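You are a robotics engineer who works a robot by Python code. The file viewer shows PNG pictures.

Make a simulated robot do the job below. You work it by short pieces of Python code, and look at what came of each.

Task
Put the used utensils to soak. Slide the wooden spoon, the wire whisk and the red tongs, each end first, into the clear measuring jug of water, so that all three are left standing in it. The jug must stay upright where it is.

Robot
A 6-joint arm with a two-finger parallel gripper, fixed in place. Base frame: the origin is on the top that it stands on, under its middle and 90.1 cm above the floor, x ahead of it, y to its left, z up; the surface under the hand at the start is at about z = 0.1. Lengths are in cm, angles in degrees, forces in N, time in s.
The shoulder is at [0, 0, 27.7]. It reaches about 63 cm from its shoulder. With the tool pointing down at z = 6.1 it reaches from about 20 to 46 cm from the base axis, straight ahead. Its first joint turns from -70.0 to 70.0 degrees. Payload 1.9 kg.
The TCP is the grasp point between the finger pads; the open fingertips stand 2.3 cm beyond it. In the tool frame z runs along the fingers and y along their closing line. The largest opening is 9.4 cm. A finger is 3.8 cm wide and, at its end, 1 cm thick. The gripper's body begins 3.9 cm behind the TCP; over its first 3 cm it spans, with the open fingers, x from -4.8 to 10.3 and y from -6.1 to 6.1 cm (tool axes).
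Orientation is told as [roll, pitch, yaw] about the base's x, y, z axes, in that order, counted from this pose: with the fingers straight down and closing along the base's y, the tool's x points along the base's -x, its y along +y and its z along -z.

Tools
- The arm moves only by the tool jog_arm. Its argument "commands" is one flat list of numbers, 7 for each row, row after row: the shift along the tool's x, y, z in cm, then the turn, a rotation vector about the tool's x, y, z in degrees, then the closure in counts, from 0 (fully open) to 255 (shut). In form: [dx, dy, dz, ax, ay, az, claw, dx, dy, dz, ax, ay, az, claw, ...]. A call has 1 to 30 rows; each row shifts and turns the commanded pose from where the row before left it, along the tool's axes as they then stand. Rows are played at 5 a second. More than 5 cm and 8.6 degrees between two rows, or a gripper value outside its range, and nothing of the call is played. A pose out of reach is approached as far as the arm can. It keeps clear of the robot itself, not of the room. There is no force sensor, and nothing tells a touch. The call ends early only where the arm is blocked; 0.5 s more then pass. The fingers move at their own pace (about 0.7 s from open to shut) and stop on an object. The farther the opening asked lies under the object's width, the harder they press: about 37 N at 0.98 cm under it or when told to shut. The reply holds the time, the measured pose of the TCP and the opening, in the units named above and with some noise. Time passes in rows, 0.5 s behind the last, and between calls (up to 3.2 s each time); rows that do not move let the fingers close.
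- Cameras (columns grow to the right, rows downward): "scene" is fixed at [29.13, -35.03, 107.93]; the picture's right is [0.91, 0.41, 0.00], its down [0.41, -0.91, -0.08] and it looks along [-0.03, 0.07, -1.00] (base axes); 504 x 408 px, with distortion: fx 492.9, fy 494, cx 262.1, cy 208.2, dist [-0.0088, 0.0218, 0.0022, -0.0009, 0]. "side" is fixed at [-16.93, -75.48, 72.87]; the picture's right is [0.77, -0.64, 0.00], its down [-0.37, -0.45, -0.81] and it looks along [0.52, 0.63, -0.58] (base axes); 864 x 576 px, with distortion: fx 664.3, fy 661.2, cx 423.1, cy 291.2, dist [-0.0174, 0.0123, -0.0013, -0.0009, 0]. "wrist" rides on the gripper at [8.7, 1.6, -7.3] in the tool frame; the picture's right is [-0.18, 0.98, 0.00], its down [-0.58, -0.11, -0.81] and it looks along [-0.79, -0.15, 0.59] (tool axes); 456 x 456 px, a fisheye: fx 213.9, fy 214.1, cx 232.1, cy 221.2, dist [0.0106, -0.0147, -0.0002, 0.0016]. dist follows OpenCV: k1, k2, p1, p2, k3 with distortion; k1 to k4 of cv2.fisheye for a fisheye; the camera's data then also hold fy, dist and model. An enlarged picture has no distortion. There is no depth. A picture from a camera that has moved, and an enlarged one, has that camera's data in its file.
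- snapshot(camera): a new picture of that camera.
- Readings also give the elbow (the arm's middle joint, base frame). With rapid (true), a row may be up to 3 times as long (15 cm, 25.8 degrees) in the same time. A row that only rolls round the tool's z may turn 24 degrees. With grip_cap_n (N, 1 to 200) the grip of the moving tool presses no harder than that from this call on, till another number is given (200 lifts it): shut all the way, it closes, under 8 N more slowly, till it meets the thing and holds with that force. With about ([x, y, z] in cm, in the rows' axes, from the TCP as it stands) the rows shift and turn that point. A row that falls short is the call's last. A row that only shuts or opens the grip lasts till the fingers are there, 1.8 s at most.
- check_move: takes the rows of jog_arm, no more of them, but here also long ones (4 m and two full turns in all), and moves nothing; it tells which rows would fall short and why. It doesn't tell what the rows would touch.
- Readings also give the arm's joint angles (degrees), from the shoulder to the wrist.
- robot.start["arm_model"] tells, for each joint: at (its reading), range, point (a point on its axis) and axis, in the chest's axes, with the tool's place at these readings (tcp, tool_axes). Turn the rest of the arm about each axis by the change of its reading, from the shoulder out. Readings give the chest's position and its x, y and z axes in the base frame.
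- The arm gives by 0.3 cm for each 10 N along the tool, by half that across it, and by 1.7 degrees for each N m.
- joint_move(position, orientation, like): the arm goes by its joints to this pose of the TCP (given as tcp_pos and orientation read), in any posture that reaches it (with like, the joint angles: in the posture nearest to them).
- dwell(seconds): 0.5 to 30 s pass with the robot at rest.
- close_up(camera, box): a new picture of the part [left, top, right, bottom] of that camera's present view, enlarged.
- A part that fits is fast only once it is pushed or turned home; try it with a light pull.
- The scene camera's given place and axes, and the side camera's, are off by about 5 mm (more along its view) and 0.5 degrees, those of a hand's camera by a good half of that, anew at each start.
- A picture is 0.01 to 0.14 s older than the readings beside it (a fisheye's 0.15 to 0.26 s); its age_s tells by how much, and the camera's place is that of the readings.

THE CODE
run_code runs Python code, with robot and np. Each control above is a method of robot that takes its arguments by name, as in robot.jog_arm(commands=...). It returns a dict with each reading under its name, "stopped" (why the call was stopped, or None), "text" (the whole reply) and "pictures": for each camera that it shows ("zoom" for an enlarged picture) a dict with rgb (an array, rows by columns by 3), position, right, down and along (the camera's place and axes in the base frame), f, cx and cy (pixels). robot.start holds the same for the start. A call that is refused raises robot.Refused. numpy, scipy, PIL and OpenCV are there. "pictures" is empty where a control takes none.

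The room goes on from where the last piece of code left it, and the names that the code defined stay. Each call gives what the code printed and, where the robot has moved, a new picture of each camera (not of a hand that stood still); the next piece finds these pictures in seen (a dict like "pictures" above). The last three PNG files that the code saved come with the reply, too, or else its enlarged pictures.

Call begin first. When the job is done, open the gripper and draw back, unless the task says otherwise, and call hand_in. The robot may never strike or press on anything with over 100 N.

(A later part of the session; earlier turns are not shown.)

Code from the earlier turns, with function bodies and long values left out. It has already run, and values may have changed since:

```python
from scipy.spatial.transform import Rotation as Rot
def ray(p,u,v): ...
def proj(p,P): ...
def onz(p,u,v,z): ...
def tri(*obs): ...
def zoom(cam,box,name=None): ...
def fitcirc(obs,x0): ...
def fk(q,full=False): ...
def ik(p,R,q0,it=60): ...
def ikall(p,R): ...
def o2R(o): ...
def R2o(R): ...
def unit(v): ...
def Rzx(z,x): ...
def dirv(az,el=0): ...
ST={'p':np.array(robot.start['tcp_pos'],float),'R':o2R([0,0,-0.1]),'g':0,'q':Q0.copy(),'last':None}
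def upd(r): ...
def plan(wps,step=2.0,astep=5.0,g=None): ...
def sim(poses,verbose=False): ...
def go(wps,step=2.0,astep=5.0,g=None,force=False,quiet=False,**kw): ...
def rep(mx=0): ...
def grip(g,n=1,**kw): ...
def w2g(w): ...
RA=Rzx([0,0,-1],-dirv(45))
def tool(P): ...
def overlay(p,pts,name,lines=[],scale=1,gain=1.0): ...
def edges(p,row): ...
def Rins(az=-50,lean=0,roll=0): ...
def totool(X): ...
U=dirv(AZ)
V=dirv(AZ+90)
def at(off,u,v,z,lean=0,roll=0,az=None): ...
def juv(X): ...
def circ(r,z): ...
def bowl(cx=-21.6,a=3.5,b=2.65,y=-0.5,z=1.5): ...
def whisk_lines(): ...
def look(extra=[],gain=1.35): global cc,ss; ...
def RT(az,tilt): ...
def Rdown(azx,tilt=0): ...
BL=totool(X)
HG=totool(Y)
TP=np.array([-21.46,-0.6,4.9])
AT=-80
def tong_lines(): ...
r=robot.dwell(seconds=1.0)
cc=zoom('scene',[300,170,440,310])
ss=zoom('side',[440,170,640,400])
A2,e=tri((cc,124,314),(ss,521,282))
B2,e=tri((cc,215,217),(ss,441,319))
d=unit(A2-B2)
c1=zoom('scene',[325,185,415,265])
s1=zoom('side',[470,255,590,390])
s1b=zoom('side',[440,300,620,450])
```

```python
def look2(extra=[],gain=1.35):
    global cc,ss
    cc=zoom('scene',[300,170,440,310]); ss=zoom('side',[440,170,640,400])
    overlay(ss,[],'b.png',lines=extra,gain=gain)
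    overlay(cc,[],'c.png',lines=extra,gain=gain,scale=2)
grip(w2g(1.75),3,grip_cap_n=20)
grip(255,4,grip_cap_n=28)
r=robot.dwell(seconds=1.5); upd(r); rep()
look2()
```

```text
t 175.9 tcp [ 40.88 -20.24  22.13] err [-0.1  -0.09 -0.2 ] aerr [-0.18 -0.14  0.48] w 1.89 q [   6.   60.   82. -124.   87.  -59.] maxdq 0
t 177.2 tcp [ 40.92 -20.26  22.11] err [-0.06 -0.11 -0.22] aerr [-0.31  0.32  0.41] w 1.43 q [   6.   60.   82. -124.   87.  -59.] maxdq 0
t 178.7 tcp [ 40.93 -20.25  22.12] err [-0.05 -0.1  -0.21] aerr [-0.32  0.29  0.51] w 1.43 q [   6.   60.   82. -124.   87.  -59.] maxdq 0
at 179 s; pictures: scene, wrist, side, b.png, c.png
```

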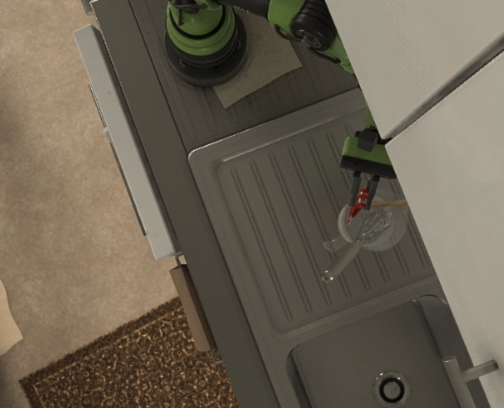

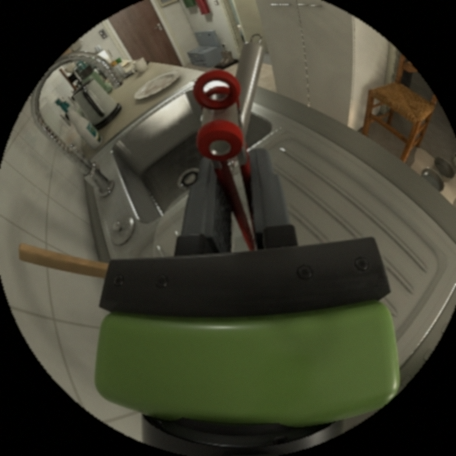

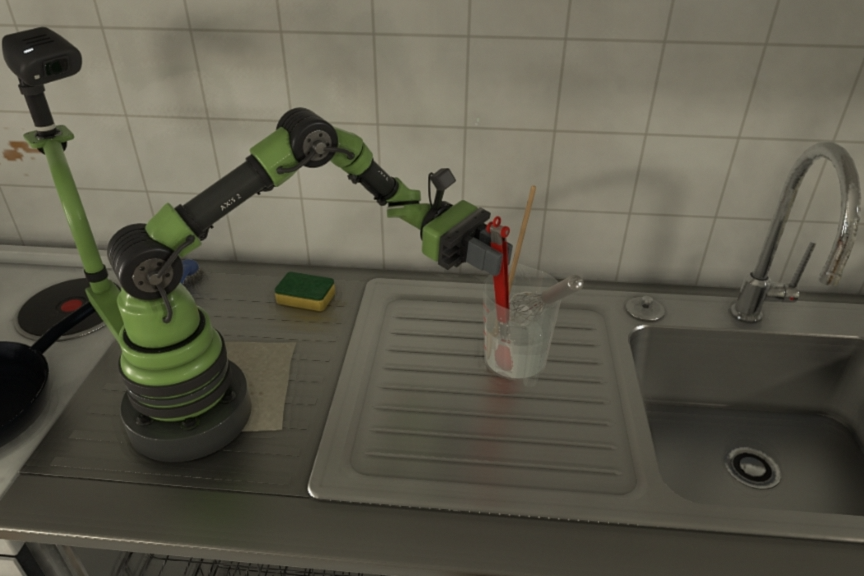

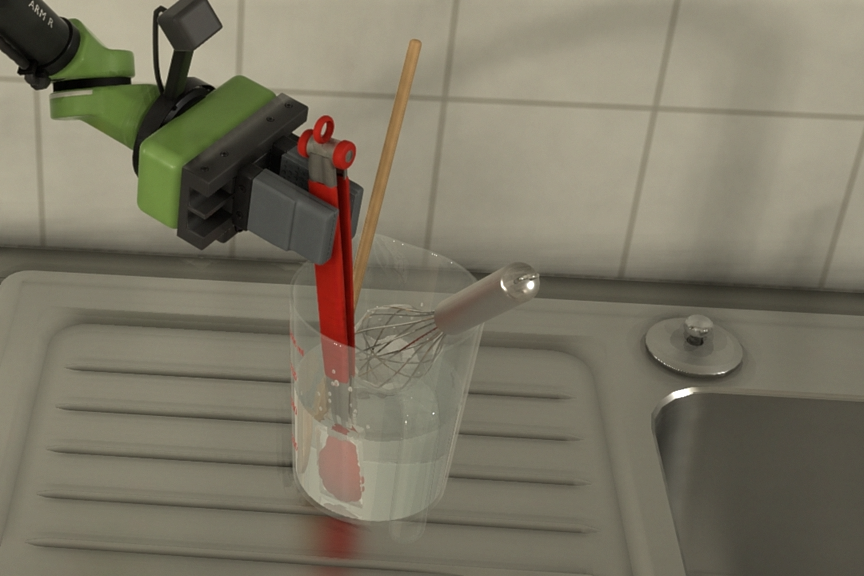

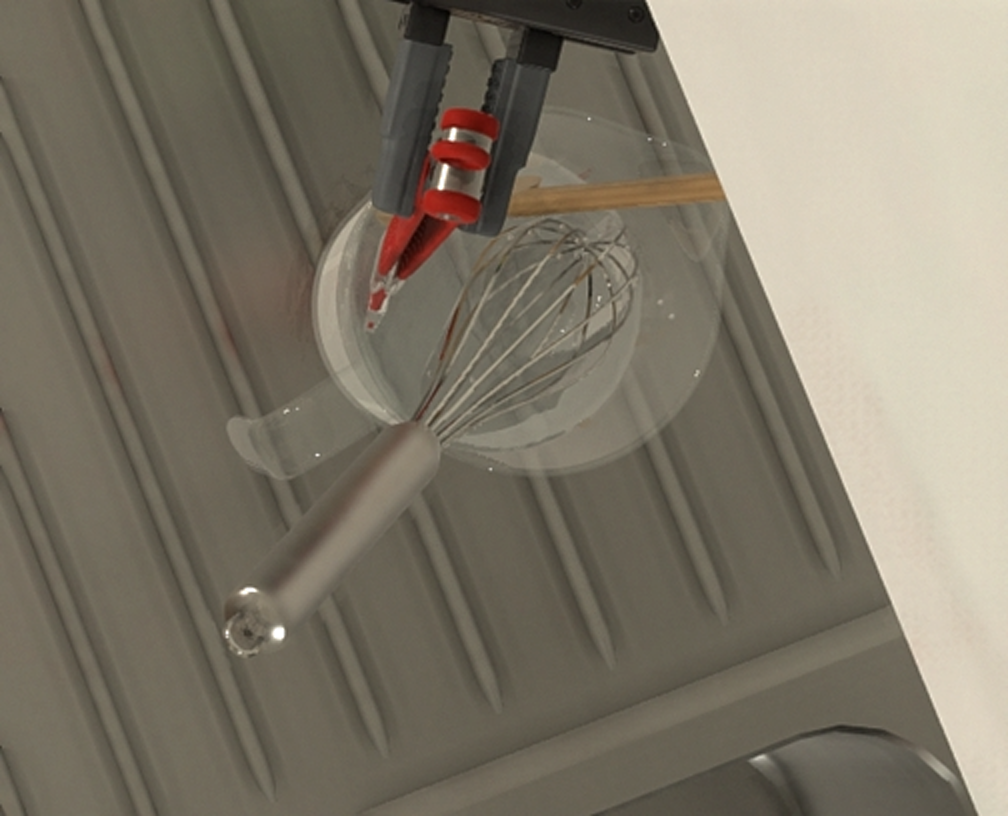

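```python
p0=ST['p'].copy(); Rc=ST['R'].copy()
r=go([(p0+[0,0,4],Rc)],step=0.4)
r=go([(p0+[0,0,9],Rc)],step=0.5)
r=robot.dwell(seconds=2); upd(r)
look2()
```

```text
t 184.8 tcp [ 40.78 -20.14  26.22] err [-0.2   0.01 -0.11] aerr [-0.18  0.12  0.4 ] w 1.43 q [   6.   53.   82. -122.   86.  -64.] maxdq 1
t 187.4 tcp [ 41.   -20.08  31.08] err [ 0.02  0.07 -0.25] aerr [-0.18  0.12  0.3 ] w 1.43 q [   6.   47.   80. -118.   86.  -73.] maxdq 2
at 190 s; pictures: scene, wrist, side, b.png, c.png
```

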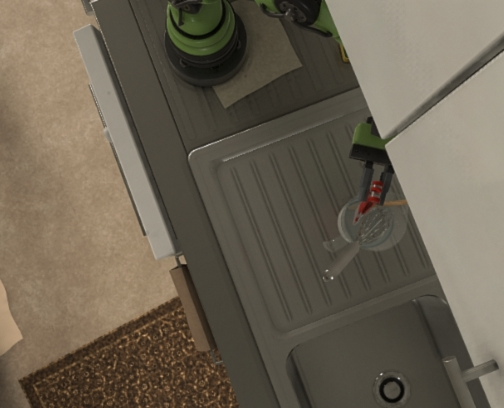

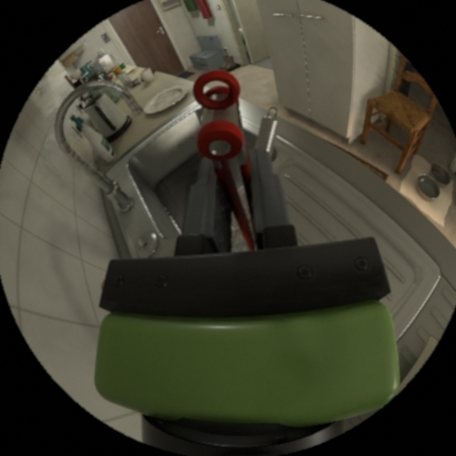

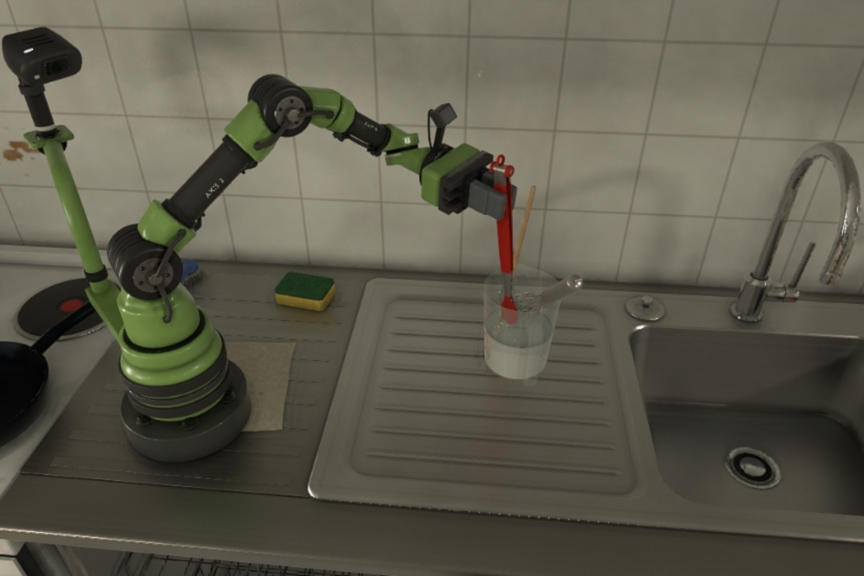

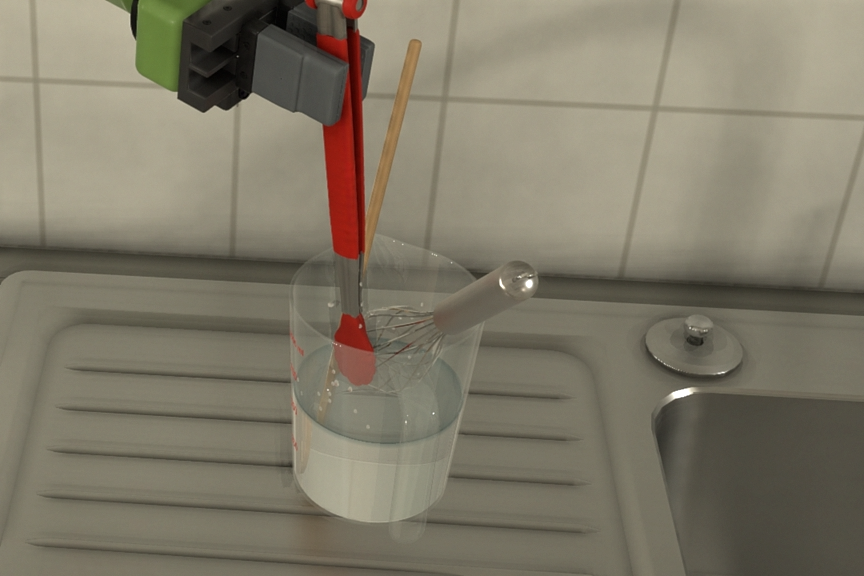

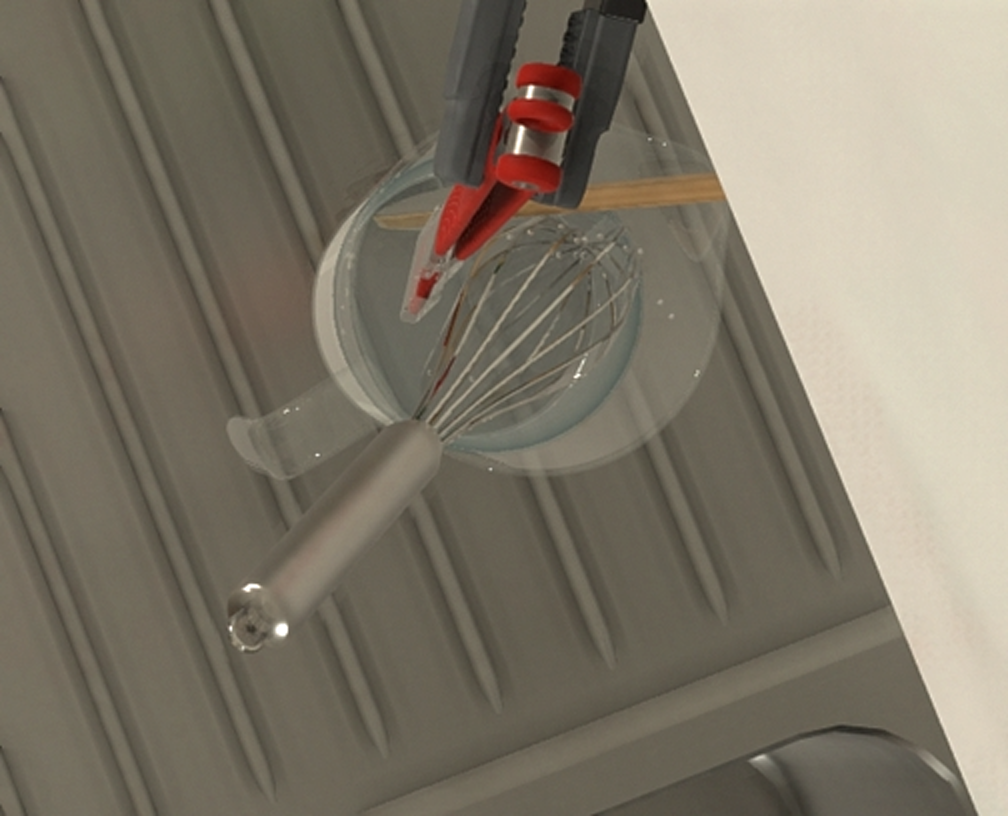

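```python
r=robot.dwell(seconds=5); upd(r)
s1=zoom('side',[480,270,560,350]); overlay(s1,[],'a.png',gain=1.5)
r=go([(p0+[0,0,16.5],Rc)],step=0.6)
r=robot.dwell(seconds=2); upd(r)
cc=zoom('scene',[300,170,440,310]); ss=zoom('side',[440,130,640,400])
overlay(ss,[],'b.png',gain=1.35); overlay(cc,[],'c.png',gain=1.35,scale=2)
```

```text
t 197.6 tcp [ 40.84 -20.07  38.79] err [-0.14  0.08 -0.04] aerr [-0.18  0.1   0.5 ] w 1.43 q [   6.   39.   72. -113.   85.  -89.] maxdq 2
at 200 s; pictures: scene, wrist, side, a.png, b.png, c.png
```

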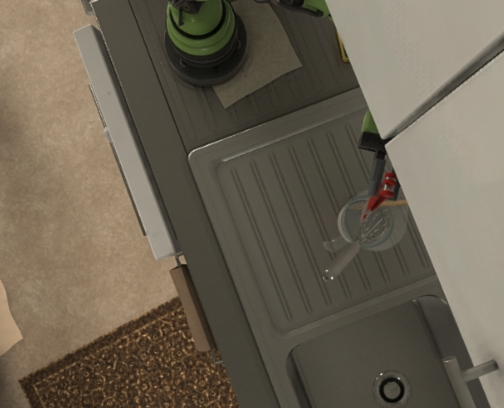

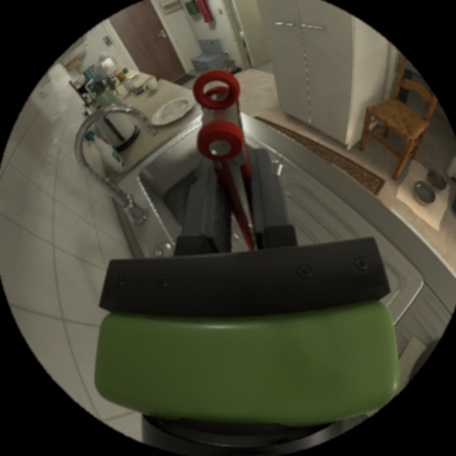

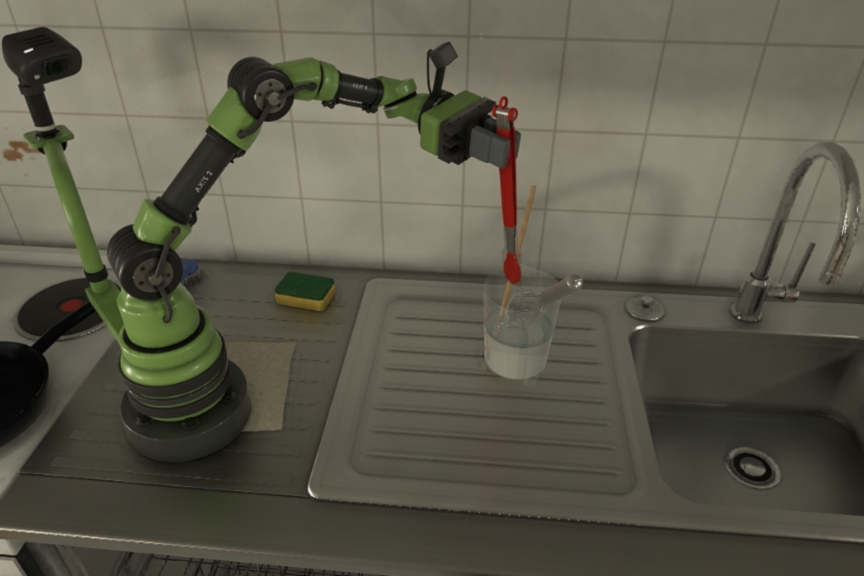

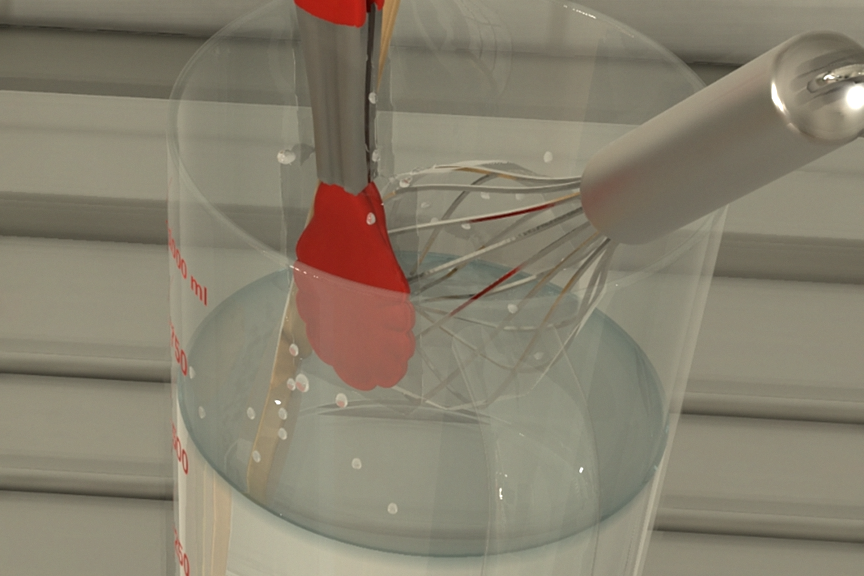

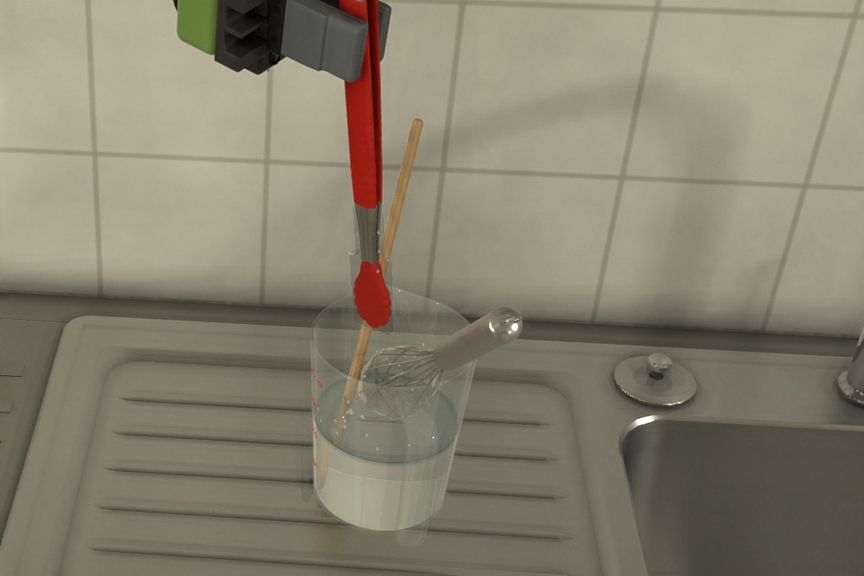

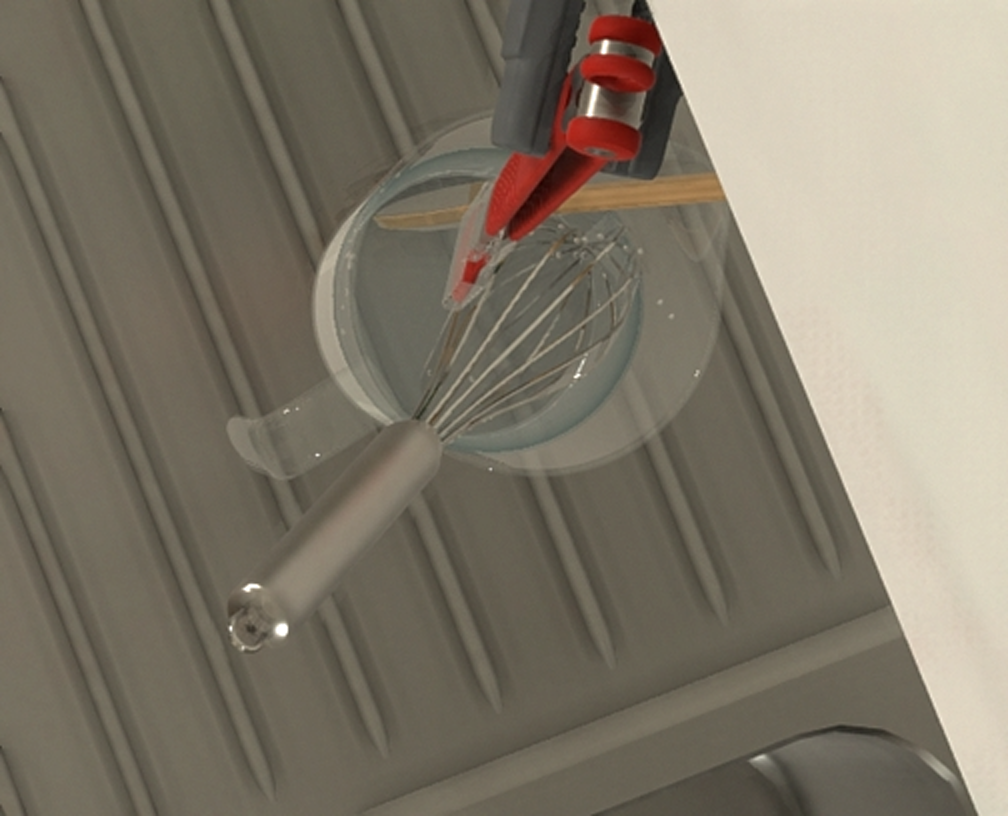

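```python
r=go([([37,-20.5,39.5],Rins(-72,9,-2)),([34,-21,39.5],Rins(-62,10))],step=1.0,astep=2.5)
c9=zoom('scene',[285,150,385,230],'a.png')
s11=zoom('side',[410,100,590,335],'b.png')
jA2=zoom('scene',[310,175,420,265]); overlay(jA2,[],'c.png',lines=[circ(5.93,14.16),circ(5.23,6.53)],scale=2,gain=1.4)
jB2=zoom('side',[450,255,610,395])
```

```text
t 202.0 tcp [ 34.05 -20.8   39.38] err [ 0.05  0.2  -0.12] aerr [-0.57 -0.01  0.62] w 1.43 q [  14.   15.  110. -125.   59.  -68.] maxdq 5
at 202 s; pictures: scene, wrist, side, a.png, b.png, c.png
```

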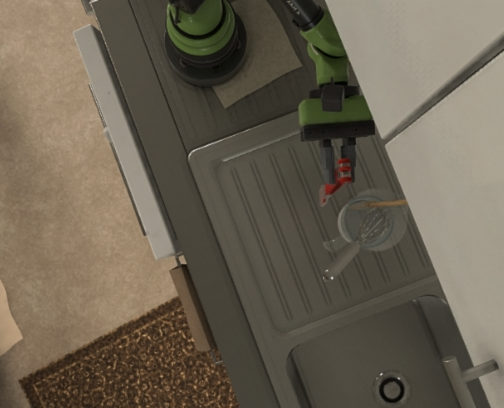

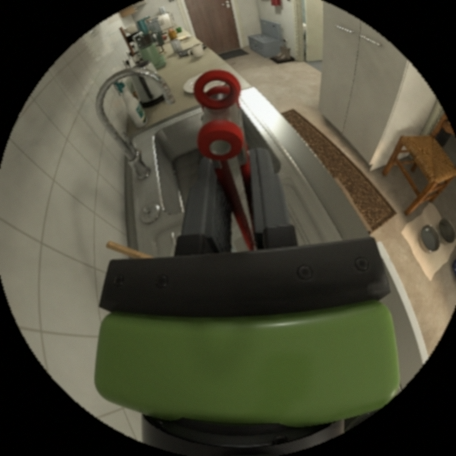

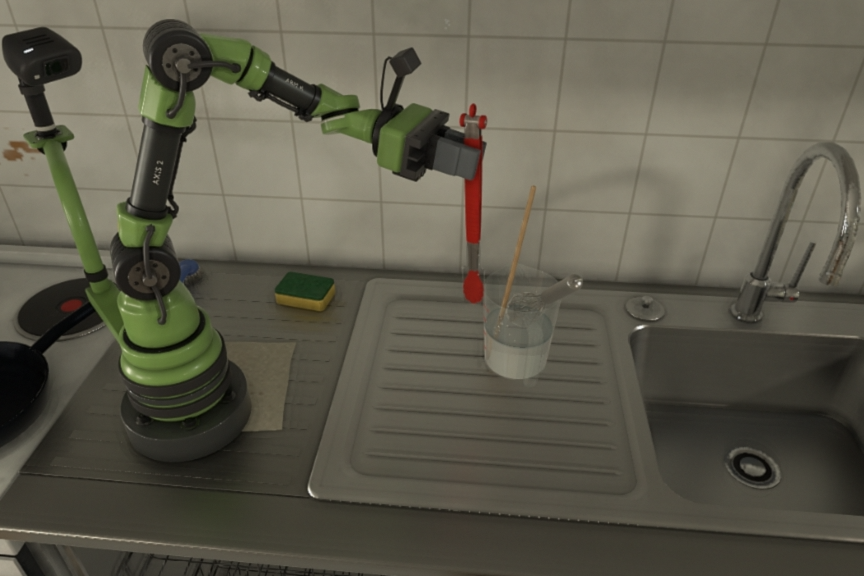

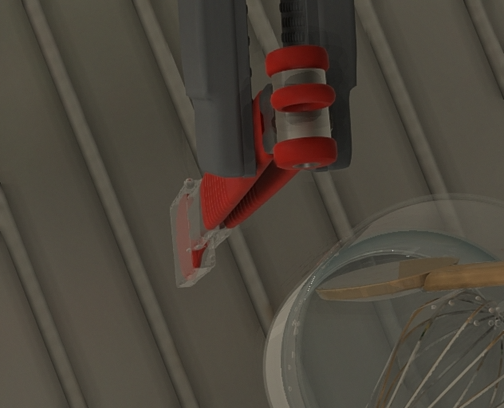

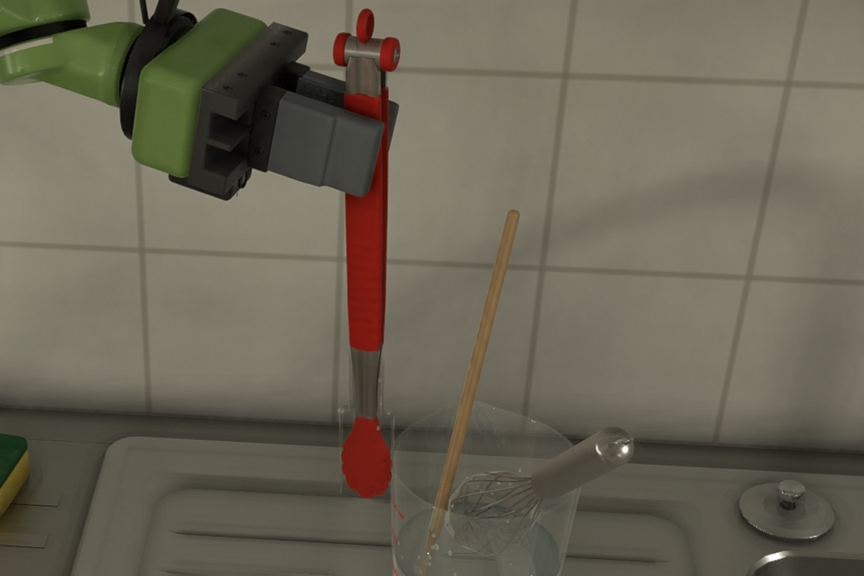

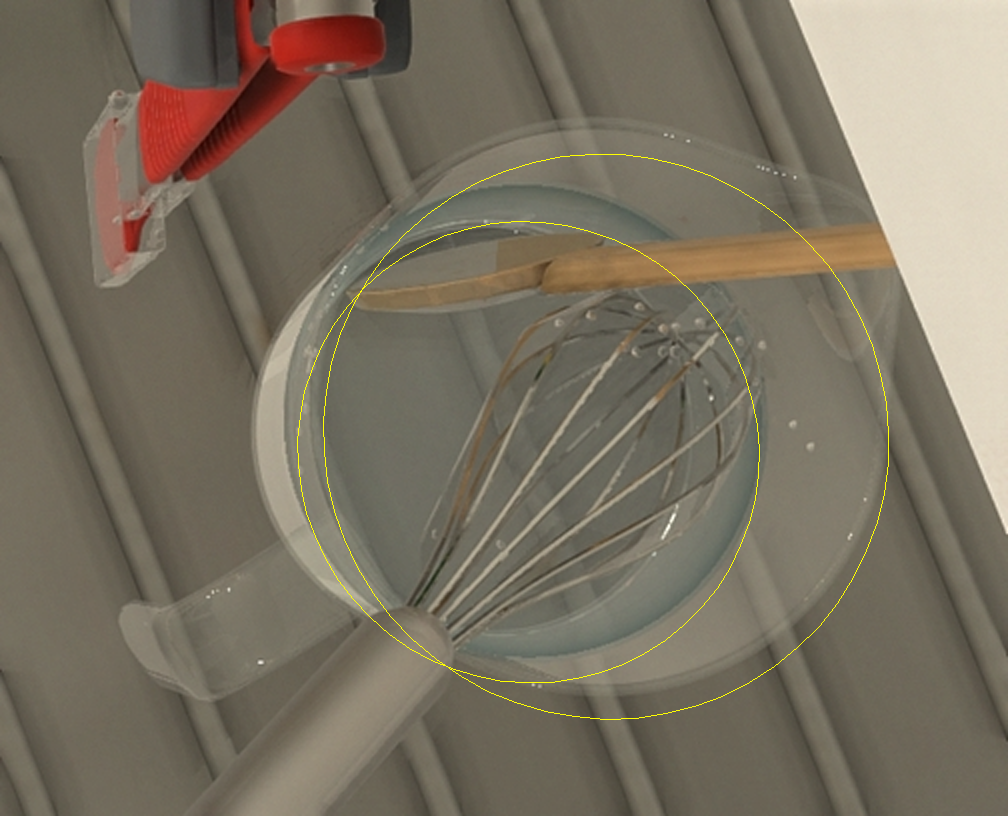

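```python
X,e=tri((c9,188,238),(s11,366,462)); print('blade',totool(X),e); BL2=totool(X)
Y,e=tri((c9,302,109),(s11,366,52)); print('hinge',totool(Y),e); HG2=totool(Y)
dang=np.degrees(np.arctan2(BL2[2]-HG2[2],HG2[0]-BL2[0])-np.arctan2(BL[2]-HG[2],HG[0]-BL[0])); print('extra tilt',dang)
R3=Rdown(224.7,10+dang); pL=np.array([20.1,-26.55,3.45])
r=go([([20,-24,29],R3),(pL+[0,0,4],R3)],step=1.8,astep=4)
r=go([(pL,R3)],step=0.4)
for w in (1.8,2.15,2.5,2.9,3.3,4.5):
    grip(w2g(w),1)
r=go([(pL+[0,0,8],R3)],step=1.2)
```

```text
blade [-18.91  -0.47   5.37] [0.07, 0.07]
hinge [ 4.4  -0.51  0.4 ] [0.02, 0.02]
extra tilt 1.8730529433658167
t 211.4 tcp [ 20.   -26.8    7.46] err [-0.1  -0.25  0.01] aerr [-0.47  0.2   0.36] w 1.43 q [  59.   54.   98.   12.   37. -132.] maxdq 7
t 213.7 tcp [ 20.07 -26.84   3.69] err [-0.03 -0.29  0.24] aerr [-0.47  0.2   0.36] w 1.43 q [  59.   62.   95.   16.   32. -134.] maxdq 1
t 214.8 tcp [ 20.05 -26.77   3.58] err [-0.05 -0.22  0.13] aerr [-0.54  0.27  0.36] w 2.37 q [  58.   62.   95.   16.   32. -134.] maxdq 0
t 215.3 tcp [ 20.08 -26.58   3.63] err [-0.02 -0.03  0.18] aerr [-0.54  0.27  0.26] w 2.3 q [  58.   62.   95.   16.   32. -134.] maxdq 0
t 216.3 tcp [ 20.08 -26.58   3.64] err [-0.02 -0.03  0.19] aerr [-0.68  0.27  0.34] w 2.65 q [  59.   62.   95.   16.   32. -134.] maxdq 0
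t 216.9 tcp [ 20.09 -26.59   3.63] err [-0.01 -0.04  0.18] aerr [-0.61  0.2   0.34] w 3.03 q [  59.   62.   95.   17.   32. -134.] maxdq 0
t 217.5 tcp [ 20.09 -26.59   3.62] err [-0.01 -0.04  0.17] aerr [-0.61  0.2   0.34] w 3.33 q [  59.   62.   95.   17.   32. -134.] maxdq 0
t 218.1 tcp [ 20.09 -26.59   3.62] err [-0.01 -0.04  0.17] aerr [-0.61  0.2   0.34] w 4.51 q [  59.   62.   95.   17.   32. -134.] maxdq 0
t 220.0 tcp [ 20.09 -26.51  11.46] err [-0.01  0.04  0.01] aerr [-0.54  0.27  0.36] w 4.51 q [  58.   47.   99.    7.   44. -130.] maxdq 2
at 220 s; pictures: scene, wrist, side
```

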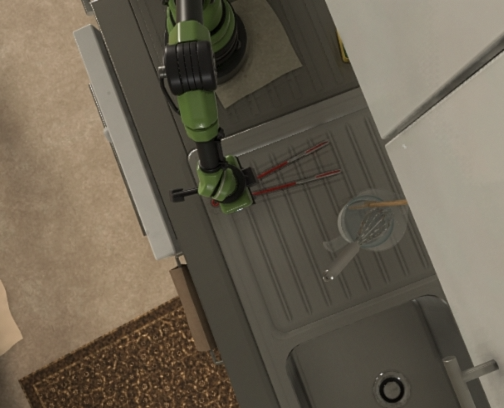

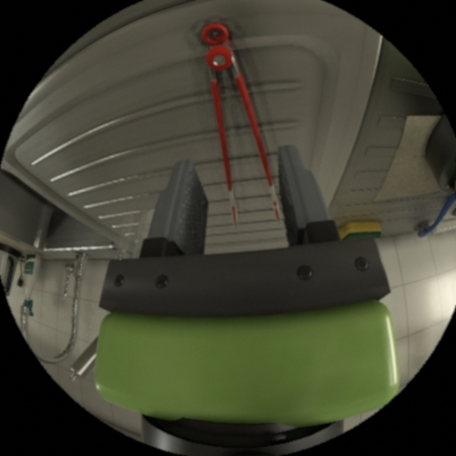

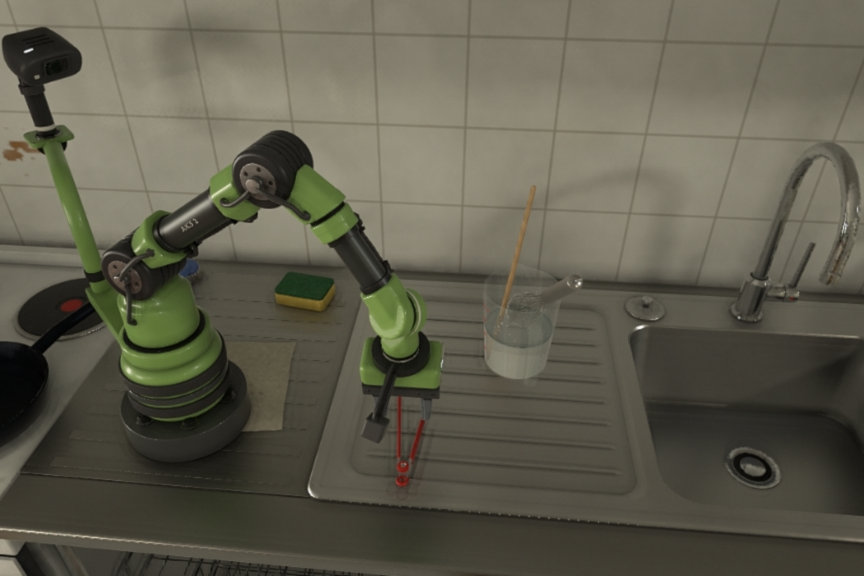

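```python
r=go([([25,-24,26],RA)],step=2.0,astep=5)
jA2=zoom('scene',[310,175,420,290]); overlay(jA2,[],'a.png',scale=2,gain=1.4)
jB2=zoom('side',[450,255,610,395]); overlay(jB2,[],'b.png',gain=1.4)
sS=zoom('side',[450,170,610,340]); overlay(sS,[],'c.png',gain=1.4)
```

```text
t 222.0 tcp [ 25.07 -23.92  26.07] err [0.07 0.08 0.07] aerr [-0.42 -0.    0.4 ] w 4.51 q [  44.   30.   84.  -22.   78. -111.] maxdq 6
at 222 s; pictures: scene, wrist, side, a.png, b.png, c.png
```

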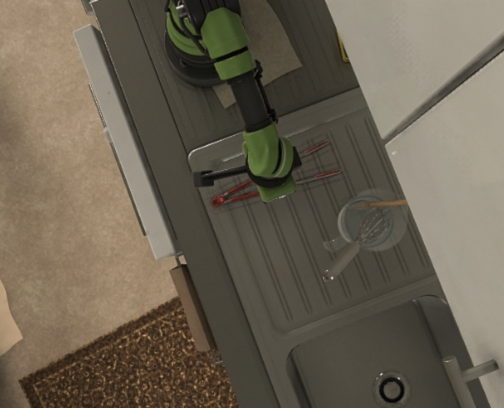

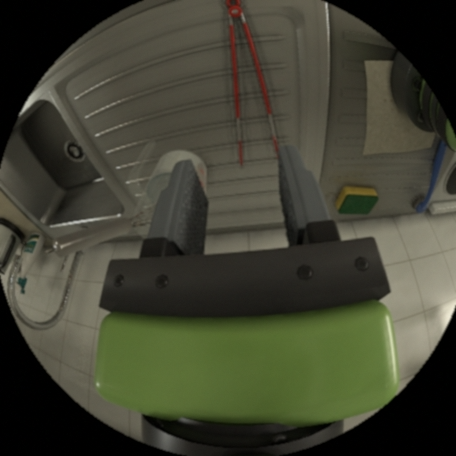

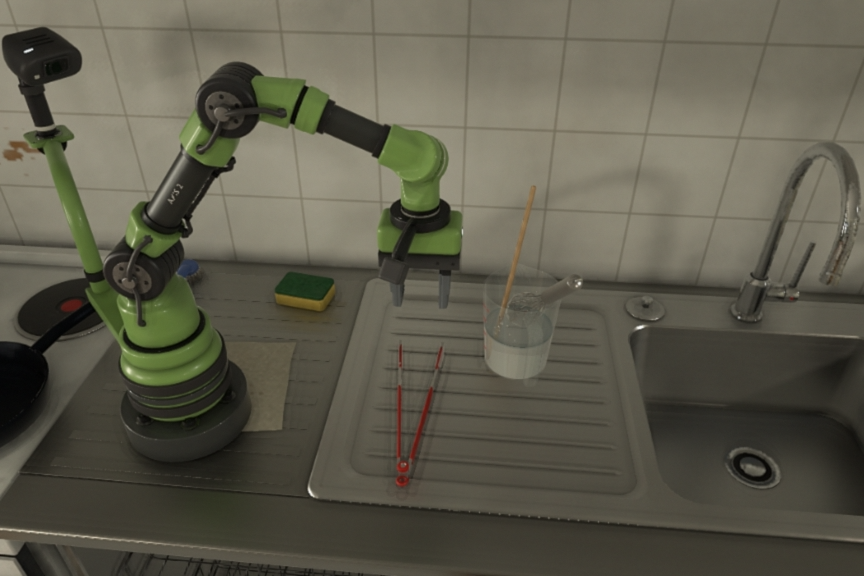

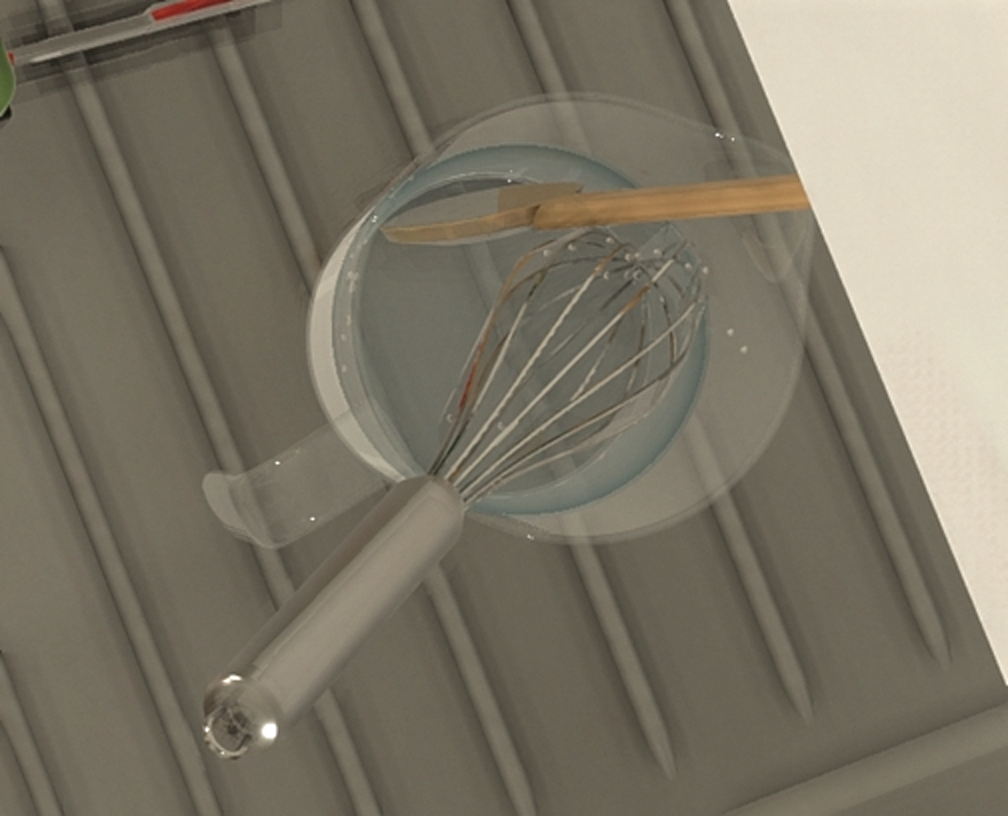

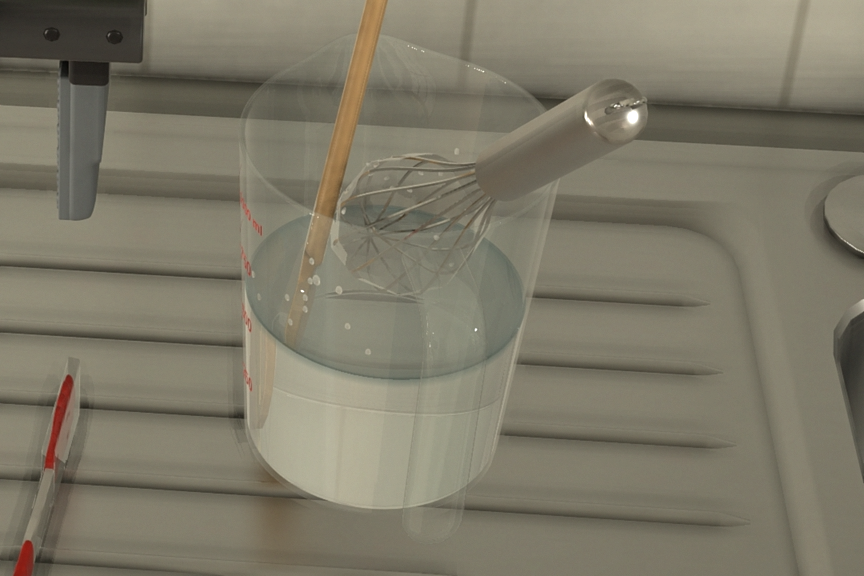

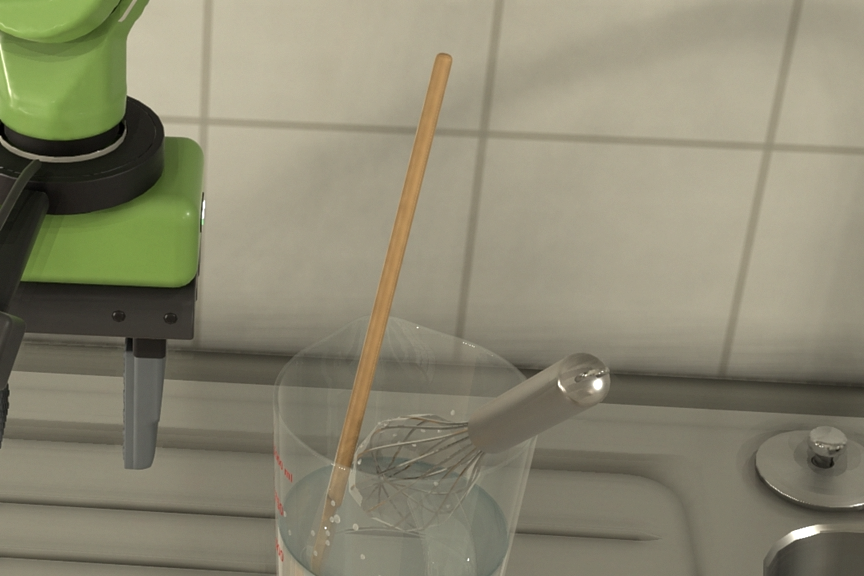

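```python
h=lambda L:[(u/2,v/2) for u,v in L]
rim=fitcirc([(jA2,h([(570,93),(590,543),(359,310),(770,440),(700,513),(440,140),(640,102)])),(jB2,[(240,138),(558,160),(425,234),(315,213),(500,80),(268,80),(262,183)])],[47,-22,14,6]); print('rim',rim)
wat=fitcirc([(jA2,h([(520,145),(708,335),(530,514),(665,455),(420,175)])),(jB2,[(248,285),(525,308),(390,380),(290,352),(490,356),(480,244),(285,232)])],[47,-22,7,5]); print('water',wat)
JC0=np.array([47.13,-22.03,0]); JC=np.array([*(rim[0][:2]+wat[0][:2])/2,0]); print('JC',JC,'shift',np.linalg.norm(JC-JC0))
WT,e=tri((jA2,119,359),(jB2,616,111)); print('whisk top',juv(WT),e)
WN,e=tri((jA2,222,249),(jB2,486,178)); print('whisk neck',juv(WN),e)
WX,e=tri((jA2,322,133),(jB2,372,235)); print('whisk crossing',juv(WX),e,np.linalg.norm(WX-WT))
wa=unit(WT-WX); print(wa,unit(WT-WN),np.degrees(np.arccos(wa[2])),np.degrees(np.arctan2(wa[1],wa[0])),np.linalg.norm(WT-WN),'tip',juv(WT-27.4*wa))
SN,e=tri((jA2,268,107),(jB2,297,305)); print('spoon neck',juv(SN),e)
o,d=ray(sS,443,57); ts_=np.arange(70,130,0.05); Pp=o+ts_[:,None]*d; k=np.where(np.abs(np.linalg.norm(Pp-SN,axis=1)-21.3)<0.03)[0]; print('spoon top candidates',[juv(Pp[i]) for i in k])
def frame(a,zhint,gam=0):
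    R=Rzx(unit(np.array(zhint)-a*(np.array(zhint)@a)),a)
    return R@Rot.from_rotvec([0,np.radians(gam),0]).as_matrix()
for gam in (0,12):
  for zaz in (-45,-60,-75):
    R=frame(wa,dirv(zaz,-20),gam); G=WT-5*wa; p=G-1.0*R[:,2]
    print('grasp',gam,zaz,R[:,2],[o for o,ok in ikall(p,R) if ok and o[4]>0])
  for laz,lean in((-58,28),(-65,28)):
    a=dirv(laz,90-lean); G=JC-3.3*dirv(laz)+[0,0,0.45]+22.4*a
    for zaz in(-45,-58,-70):
        R=frame(a,dirv(zaz,-lean),gam); p=G-R[:,2]
        print('  final',gam,laz,zaz,p,[o for o,ok in ikall(p,R) if ok and o[4]>0])
```

```text
rim (array([ 46.9 , -21.48,  14.08,   5.96]), np.float64(0.12839646711643038))
water (array([ 46.98, -21.5 ,   6.63,   5.3 ]), np.float64(0.21324009056416848))
JC [ 46.94 -21.49   0.  ] shift 0.5735985200904247
whisk top [  7.05 -12.93  25.16] [0.03, 0.03]
whisk neck [ 3.53 -5.33 16.57] [0.11, 0.11]
whisk crossing [-0.88  3.94  6.37] [0.15, 0.15] 26.464109658176675
[-0.32 -0.63  0.71] [-0.32 -0.62  0.72] 44.76360232546474 -116.8262972213804 11.995124009363135 tip [-1.16  4.53  5.71]
spoon neck [-3.32  1.82  3.98] [0.0, 0.0]
spoon top candidates []
grasp 0 -45 [ 0.65 -0.69 -0.32] []
grasp 0 -60 [ 0.51 -0.74 -0.43] [array([  29.,   53.,   80., -129.,   32.,  -14.])]
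grasp 0 -75 [ 0.33 -0.78 -0.54] [array([ 26.,  56.,  67., -90.,  39., -55.])]
  final 0 -58 -45 [ 50.14 -26.98  20.69] [array([ 23.,  64.,  56., -99.,  23., -75.])]
  final 0 -58 -58 [ 50.3  -26.86  20.7 ] [array([  19.,   71.,   41.,  -83.,   42., -102.])]
  final 0 -58 -70 [ 50.46 -26.78  20.69] []
  final 0 -65 -45 [ 49.36 -27.39  20.68] [array([  23.,   63.,   60., -109.,   23.,  -62.])]
  final 0 -65 -58 [ 49.52 -27.28  20.69] [array([ 19.,  68.,  47., -87.,  40., -93.])]
  final 0 -65 -70 [ 49.69 -27.2   20.7 ] []
grasp 12 -45 [ 0.57 -0.8  -0.16] [array([  28.,   58.,   86., -160.,   57.,    4.])]
grasp 12 -60 [ 0.43 -0.86 -0.27] [array([  25.,   58.,   79., -135.,   51.,  -16.])]
grasp 12 -75 [ 0.26 -0.89 -0.38] [array([  23.,   60.,   66., -108.,   54.,  -45.])]
  final 12 -58 -45 [ 50.1  -26.91  20.49] [array([  21.,   66.,   62., -139.,   37.,  -42.])]
  final 12 -58 -58 [ 50.25 -26.79  20.5 ] [array([  18.,   72.,   50., -115.,   46.,  -72.])]
  final 12 -58 -70 [ 50.41 -26.71  20.5 ] [array([  15.,   85.,   20.,  -98.,   61., -105.])]
  final 12 -65 -45 [ 49.33 -27.32  20.48] [array([  22.,   66.,   65., -143.,   40.,  -37.])]
  final 12 -65 -58 [ 49.49 -27.21  20.5 ] [array([  18.,   70.,   53., -118.,   47.,  -66.])]
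  final 12 -65 -70 [ 49.65 -27.13  20.5 ] [array([  15.,   80.,   30., -101.,   60.,  -95.])]
at 222 s; pictures: none, as the robot has not moved
```

```python
BIAS=-0.35*V+0.1*U+np.array([0,0,0.1])
RG=frame(wa,dirv(-62,-20),10); GW=WT-4.8*wa+BIAS; pW=GW-0.8*RG[:,2]
pre=pW-5.5*RG[:,2]
wps=[(pre+[-5,0,7],RG),(pre,RG)]
rows,poses=plan(wps,1.5,4); print(sim(poses),pre)
r=go(wps,step=1.5,astep=4,g=w2g(5.5))
wg=zoom('wrist',[140,60,340,260]); 
Lw=[np.array([WT-s*wa+BIAS for s in np.linspace(0,12,10)])]
wgc=dict(wg); wgc['position']=wg['position']-0.33*ST['mR'][:,1]
overlay(wgc,[GW],'a.png',lines=Lw,scale=2,gain=1.3)
look2()
```

```text
(True, np.float64(8.80618816131988), array([  21.42,   47.02,   94.56, -133.98,   54.48,  -14.03])) [ 39.71 -26.94  23.83]
t 227.7 tcp [ 39.78 -26.77  23.95] err [0.07 0.17 0.12] aerr [-0.53  0.24  0.45] w 5.52 q [  21.   47.   95. -135.   55.  -14.] maxdq 9
at 228 s; pictures: scene, wrist, side, a.png, b.png, c.png
```

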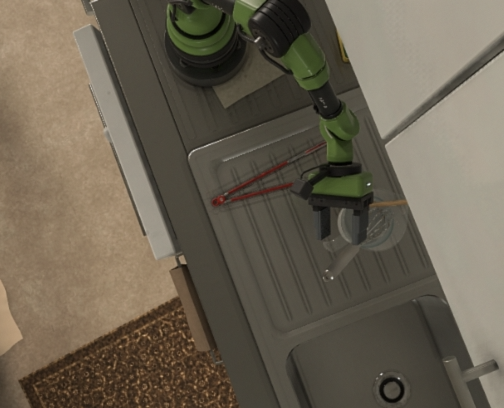

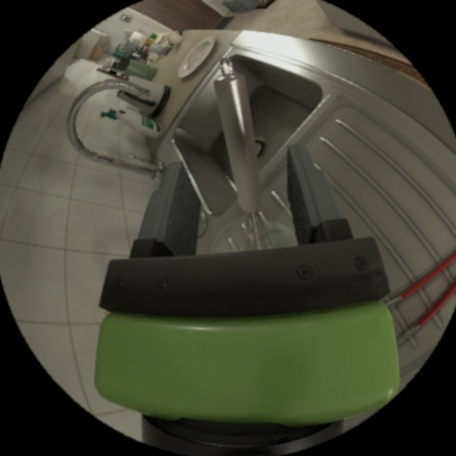

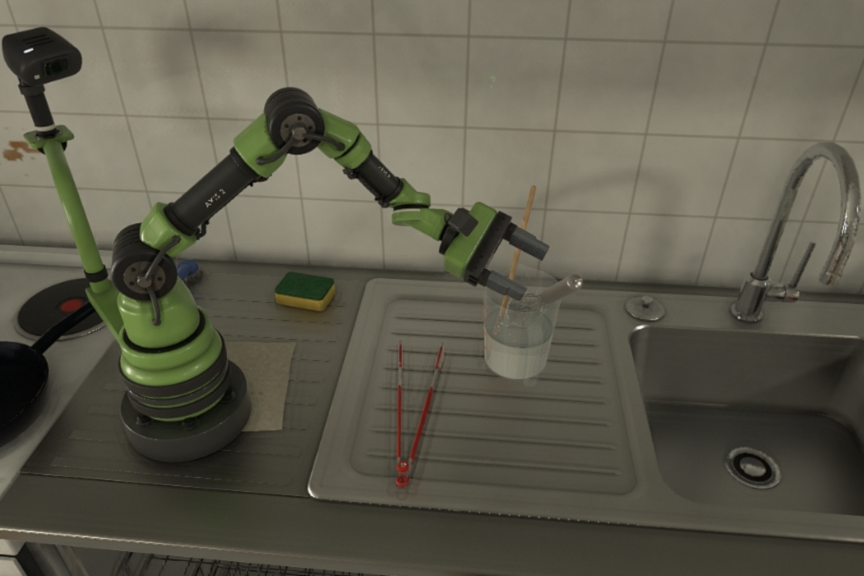

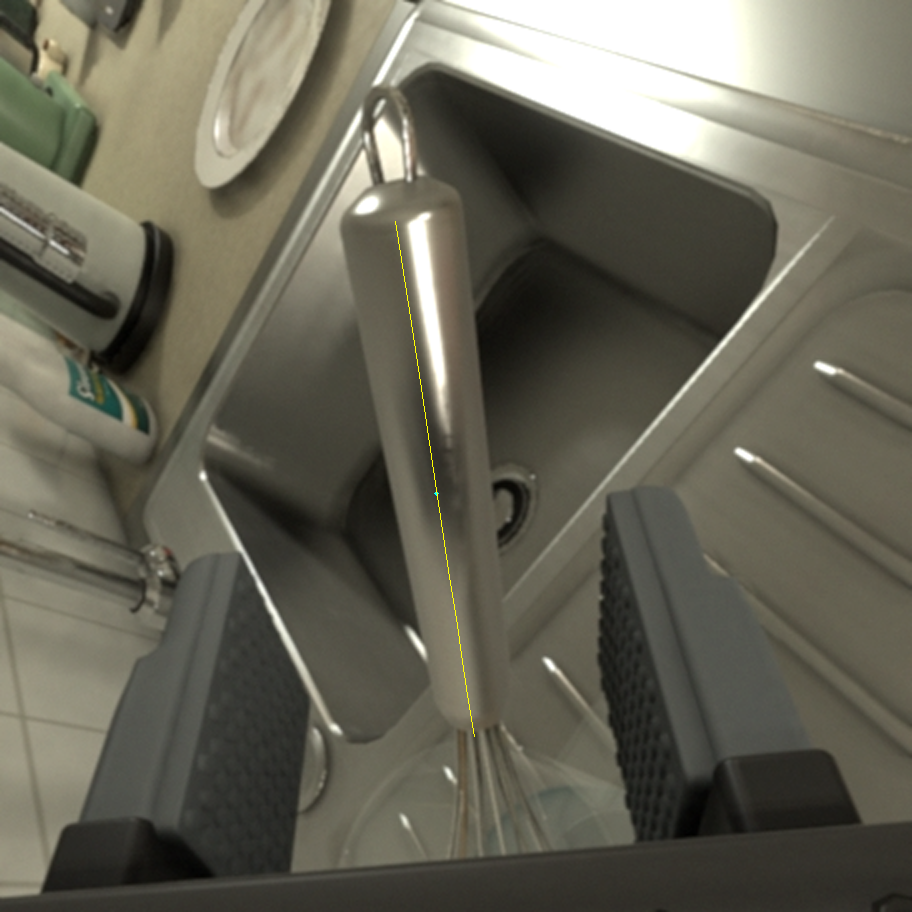

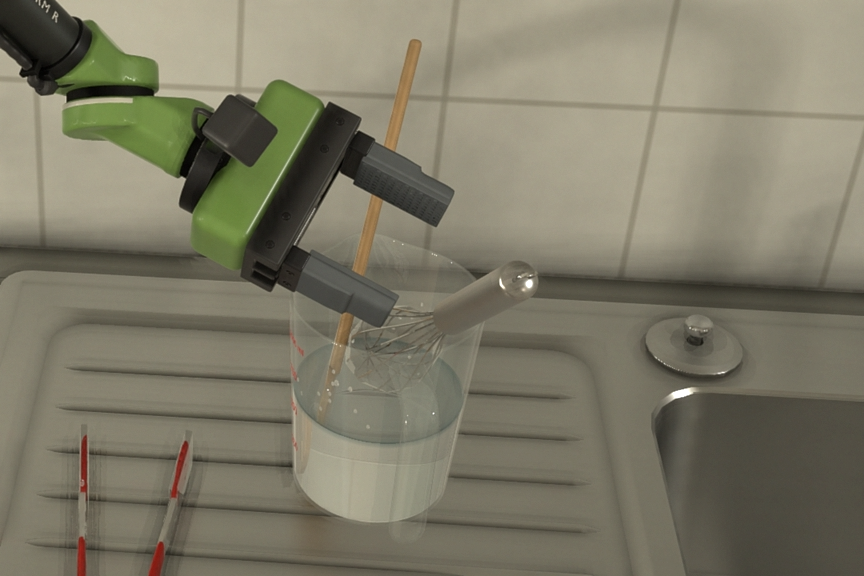

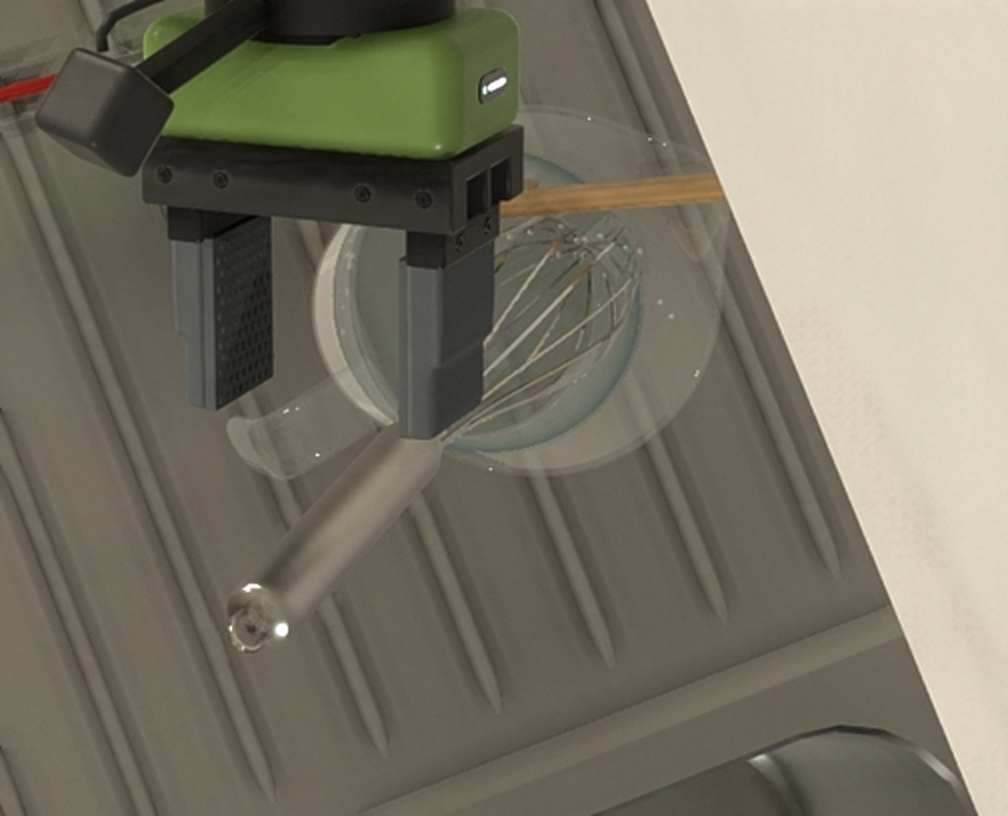

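```python
r=go([(pW+[-0.05,-0.12,-0.08],RG)],step=0.7)
wg=zoom('wrist',[140,60,340,260],'a.png')
grip(w2g(3.2),2,grip_cap_n=7)
grip(255,5,grip_cap_n=7)
grip(255,3,grip_cap_n=15)
look2()
```

```text
t 229.9 tcp [ 42.12 -31.51  22.07] err [0.11 0.21 0.05] aerr [-0.53  0.24  0.45] w 5.52 q [  26.   57.   78. -132.   47.  -18.] maxdq 2
t 232.5 tcp [ 42.12 -31.52  22.06] err [0.11 0.2  0.04] aerr [-0.53  0.24  0.45] w 3.32 q [  26.   57.   78. -132.   47.  -18.] maxdq 0
t 234.7 tcp [ 42.12 -31.52  22.06] err [0.11 0.2  0.04] aerr [-0.49  0.29  0.37] w 2.06 q [  26.   57.   78. -132.   47.  -18.] maxdq 0
t 235.4 tcp [ 42.12 -31.52  22.06] err [0.11 0.2  0.04] aerr [-0.49  0.29  0.37] w 2.02 q [  26.   57.   78. -132.   47.  -18.] maxdq 0
at 235 s; pictures: scene, wrist, side, a.png, b.png, c.png
```

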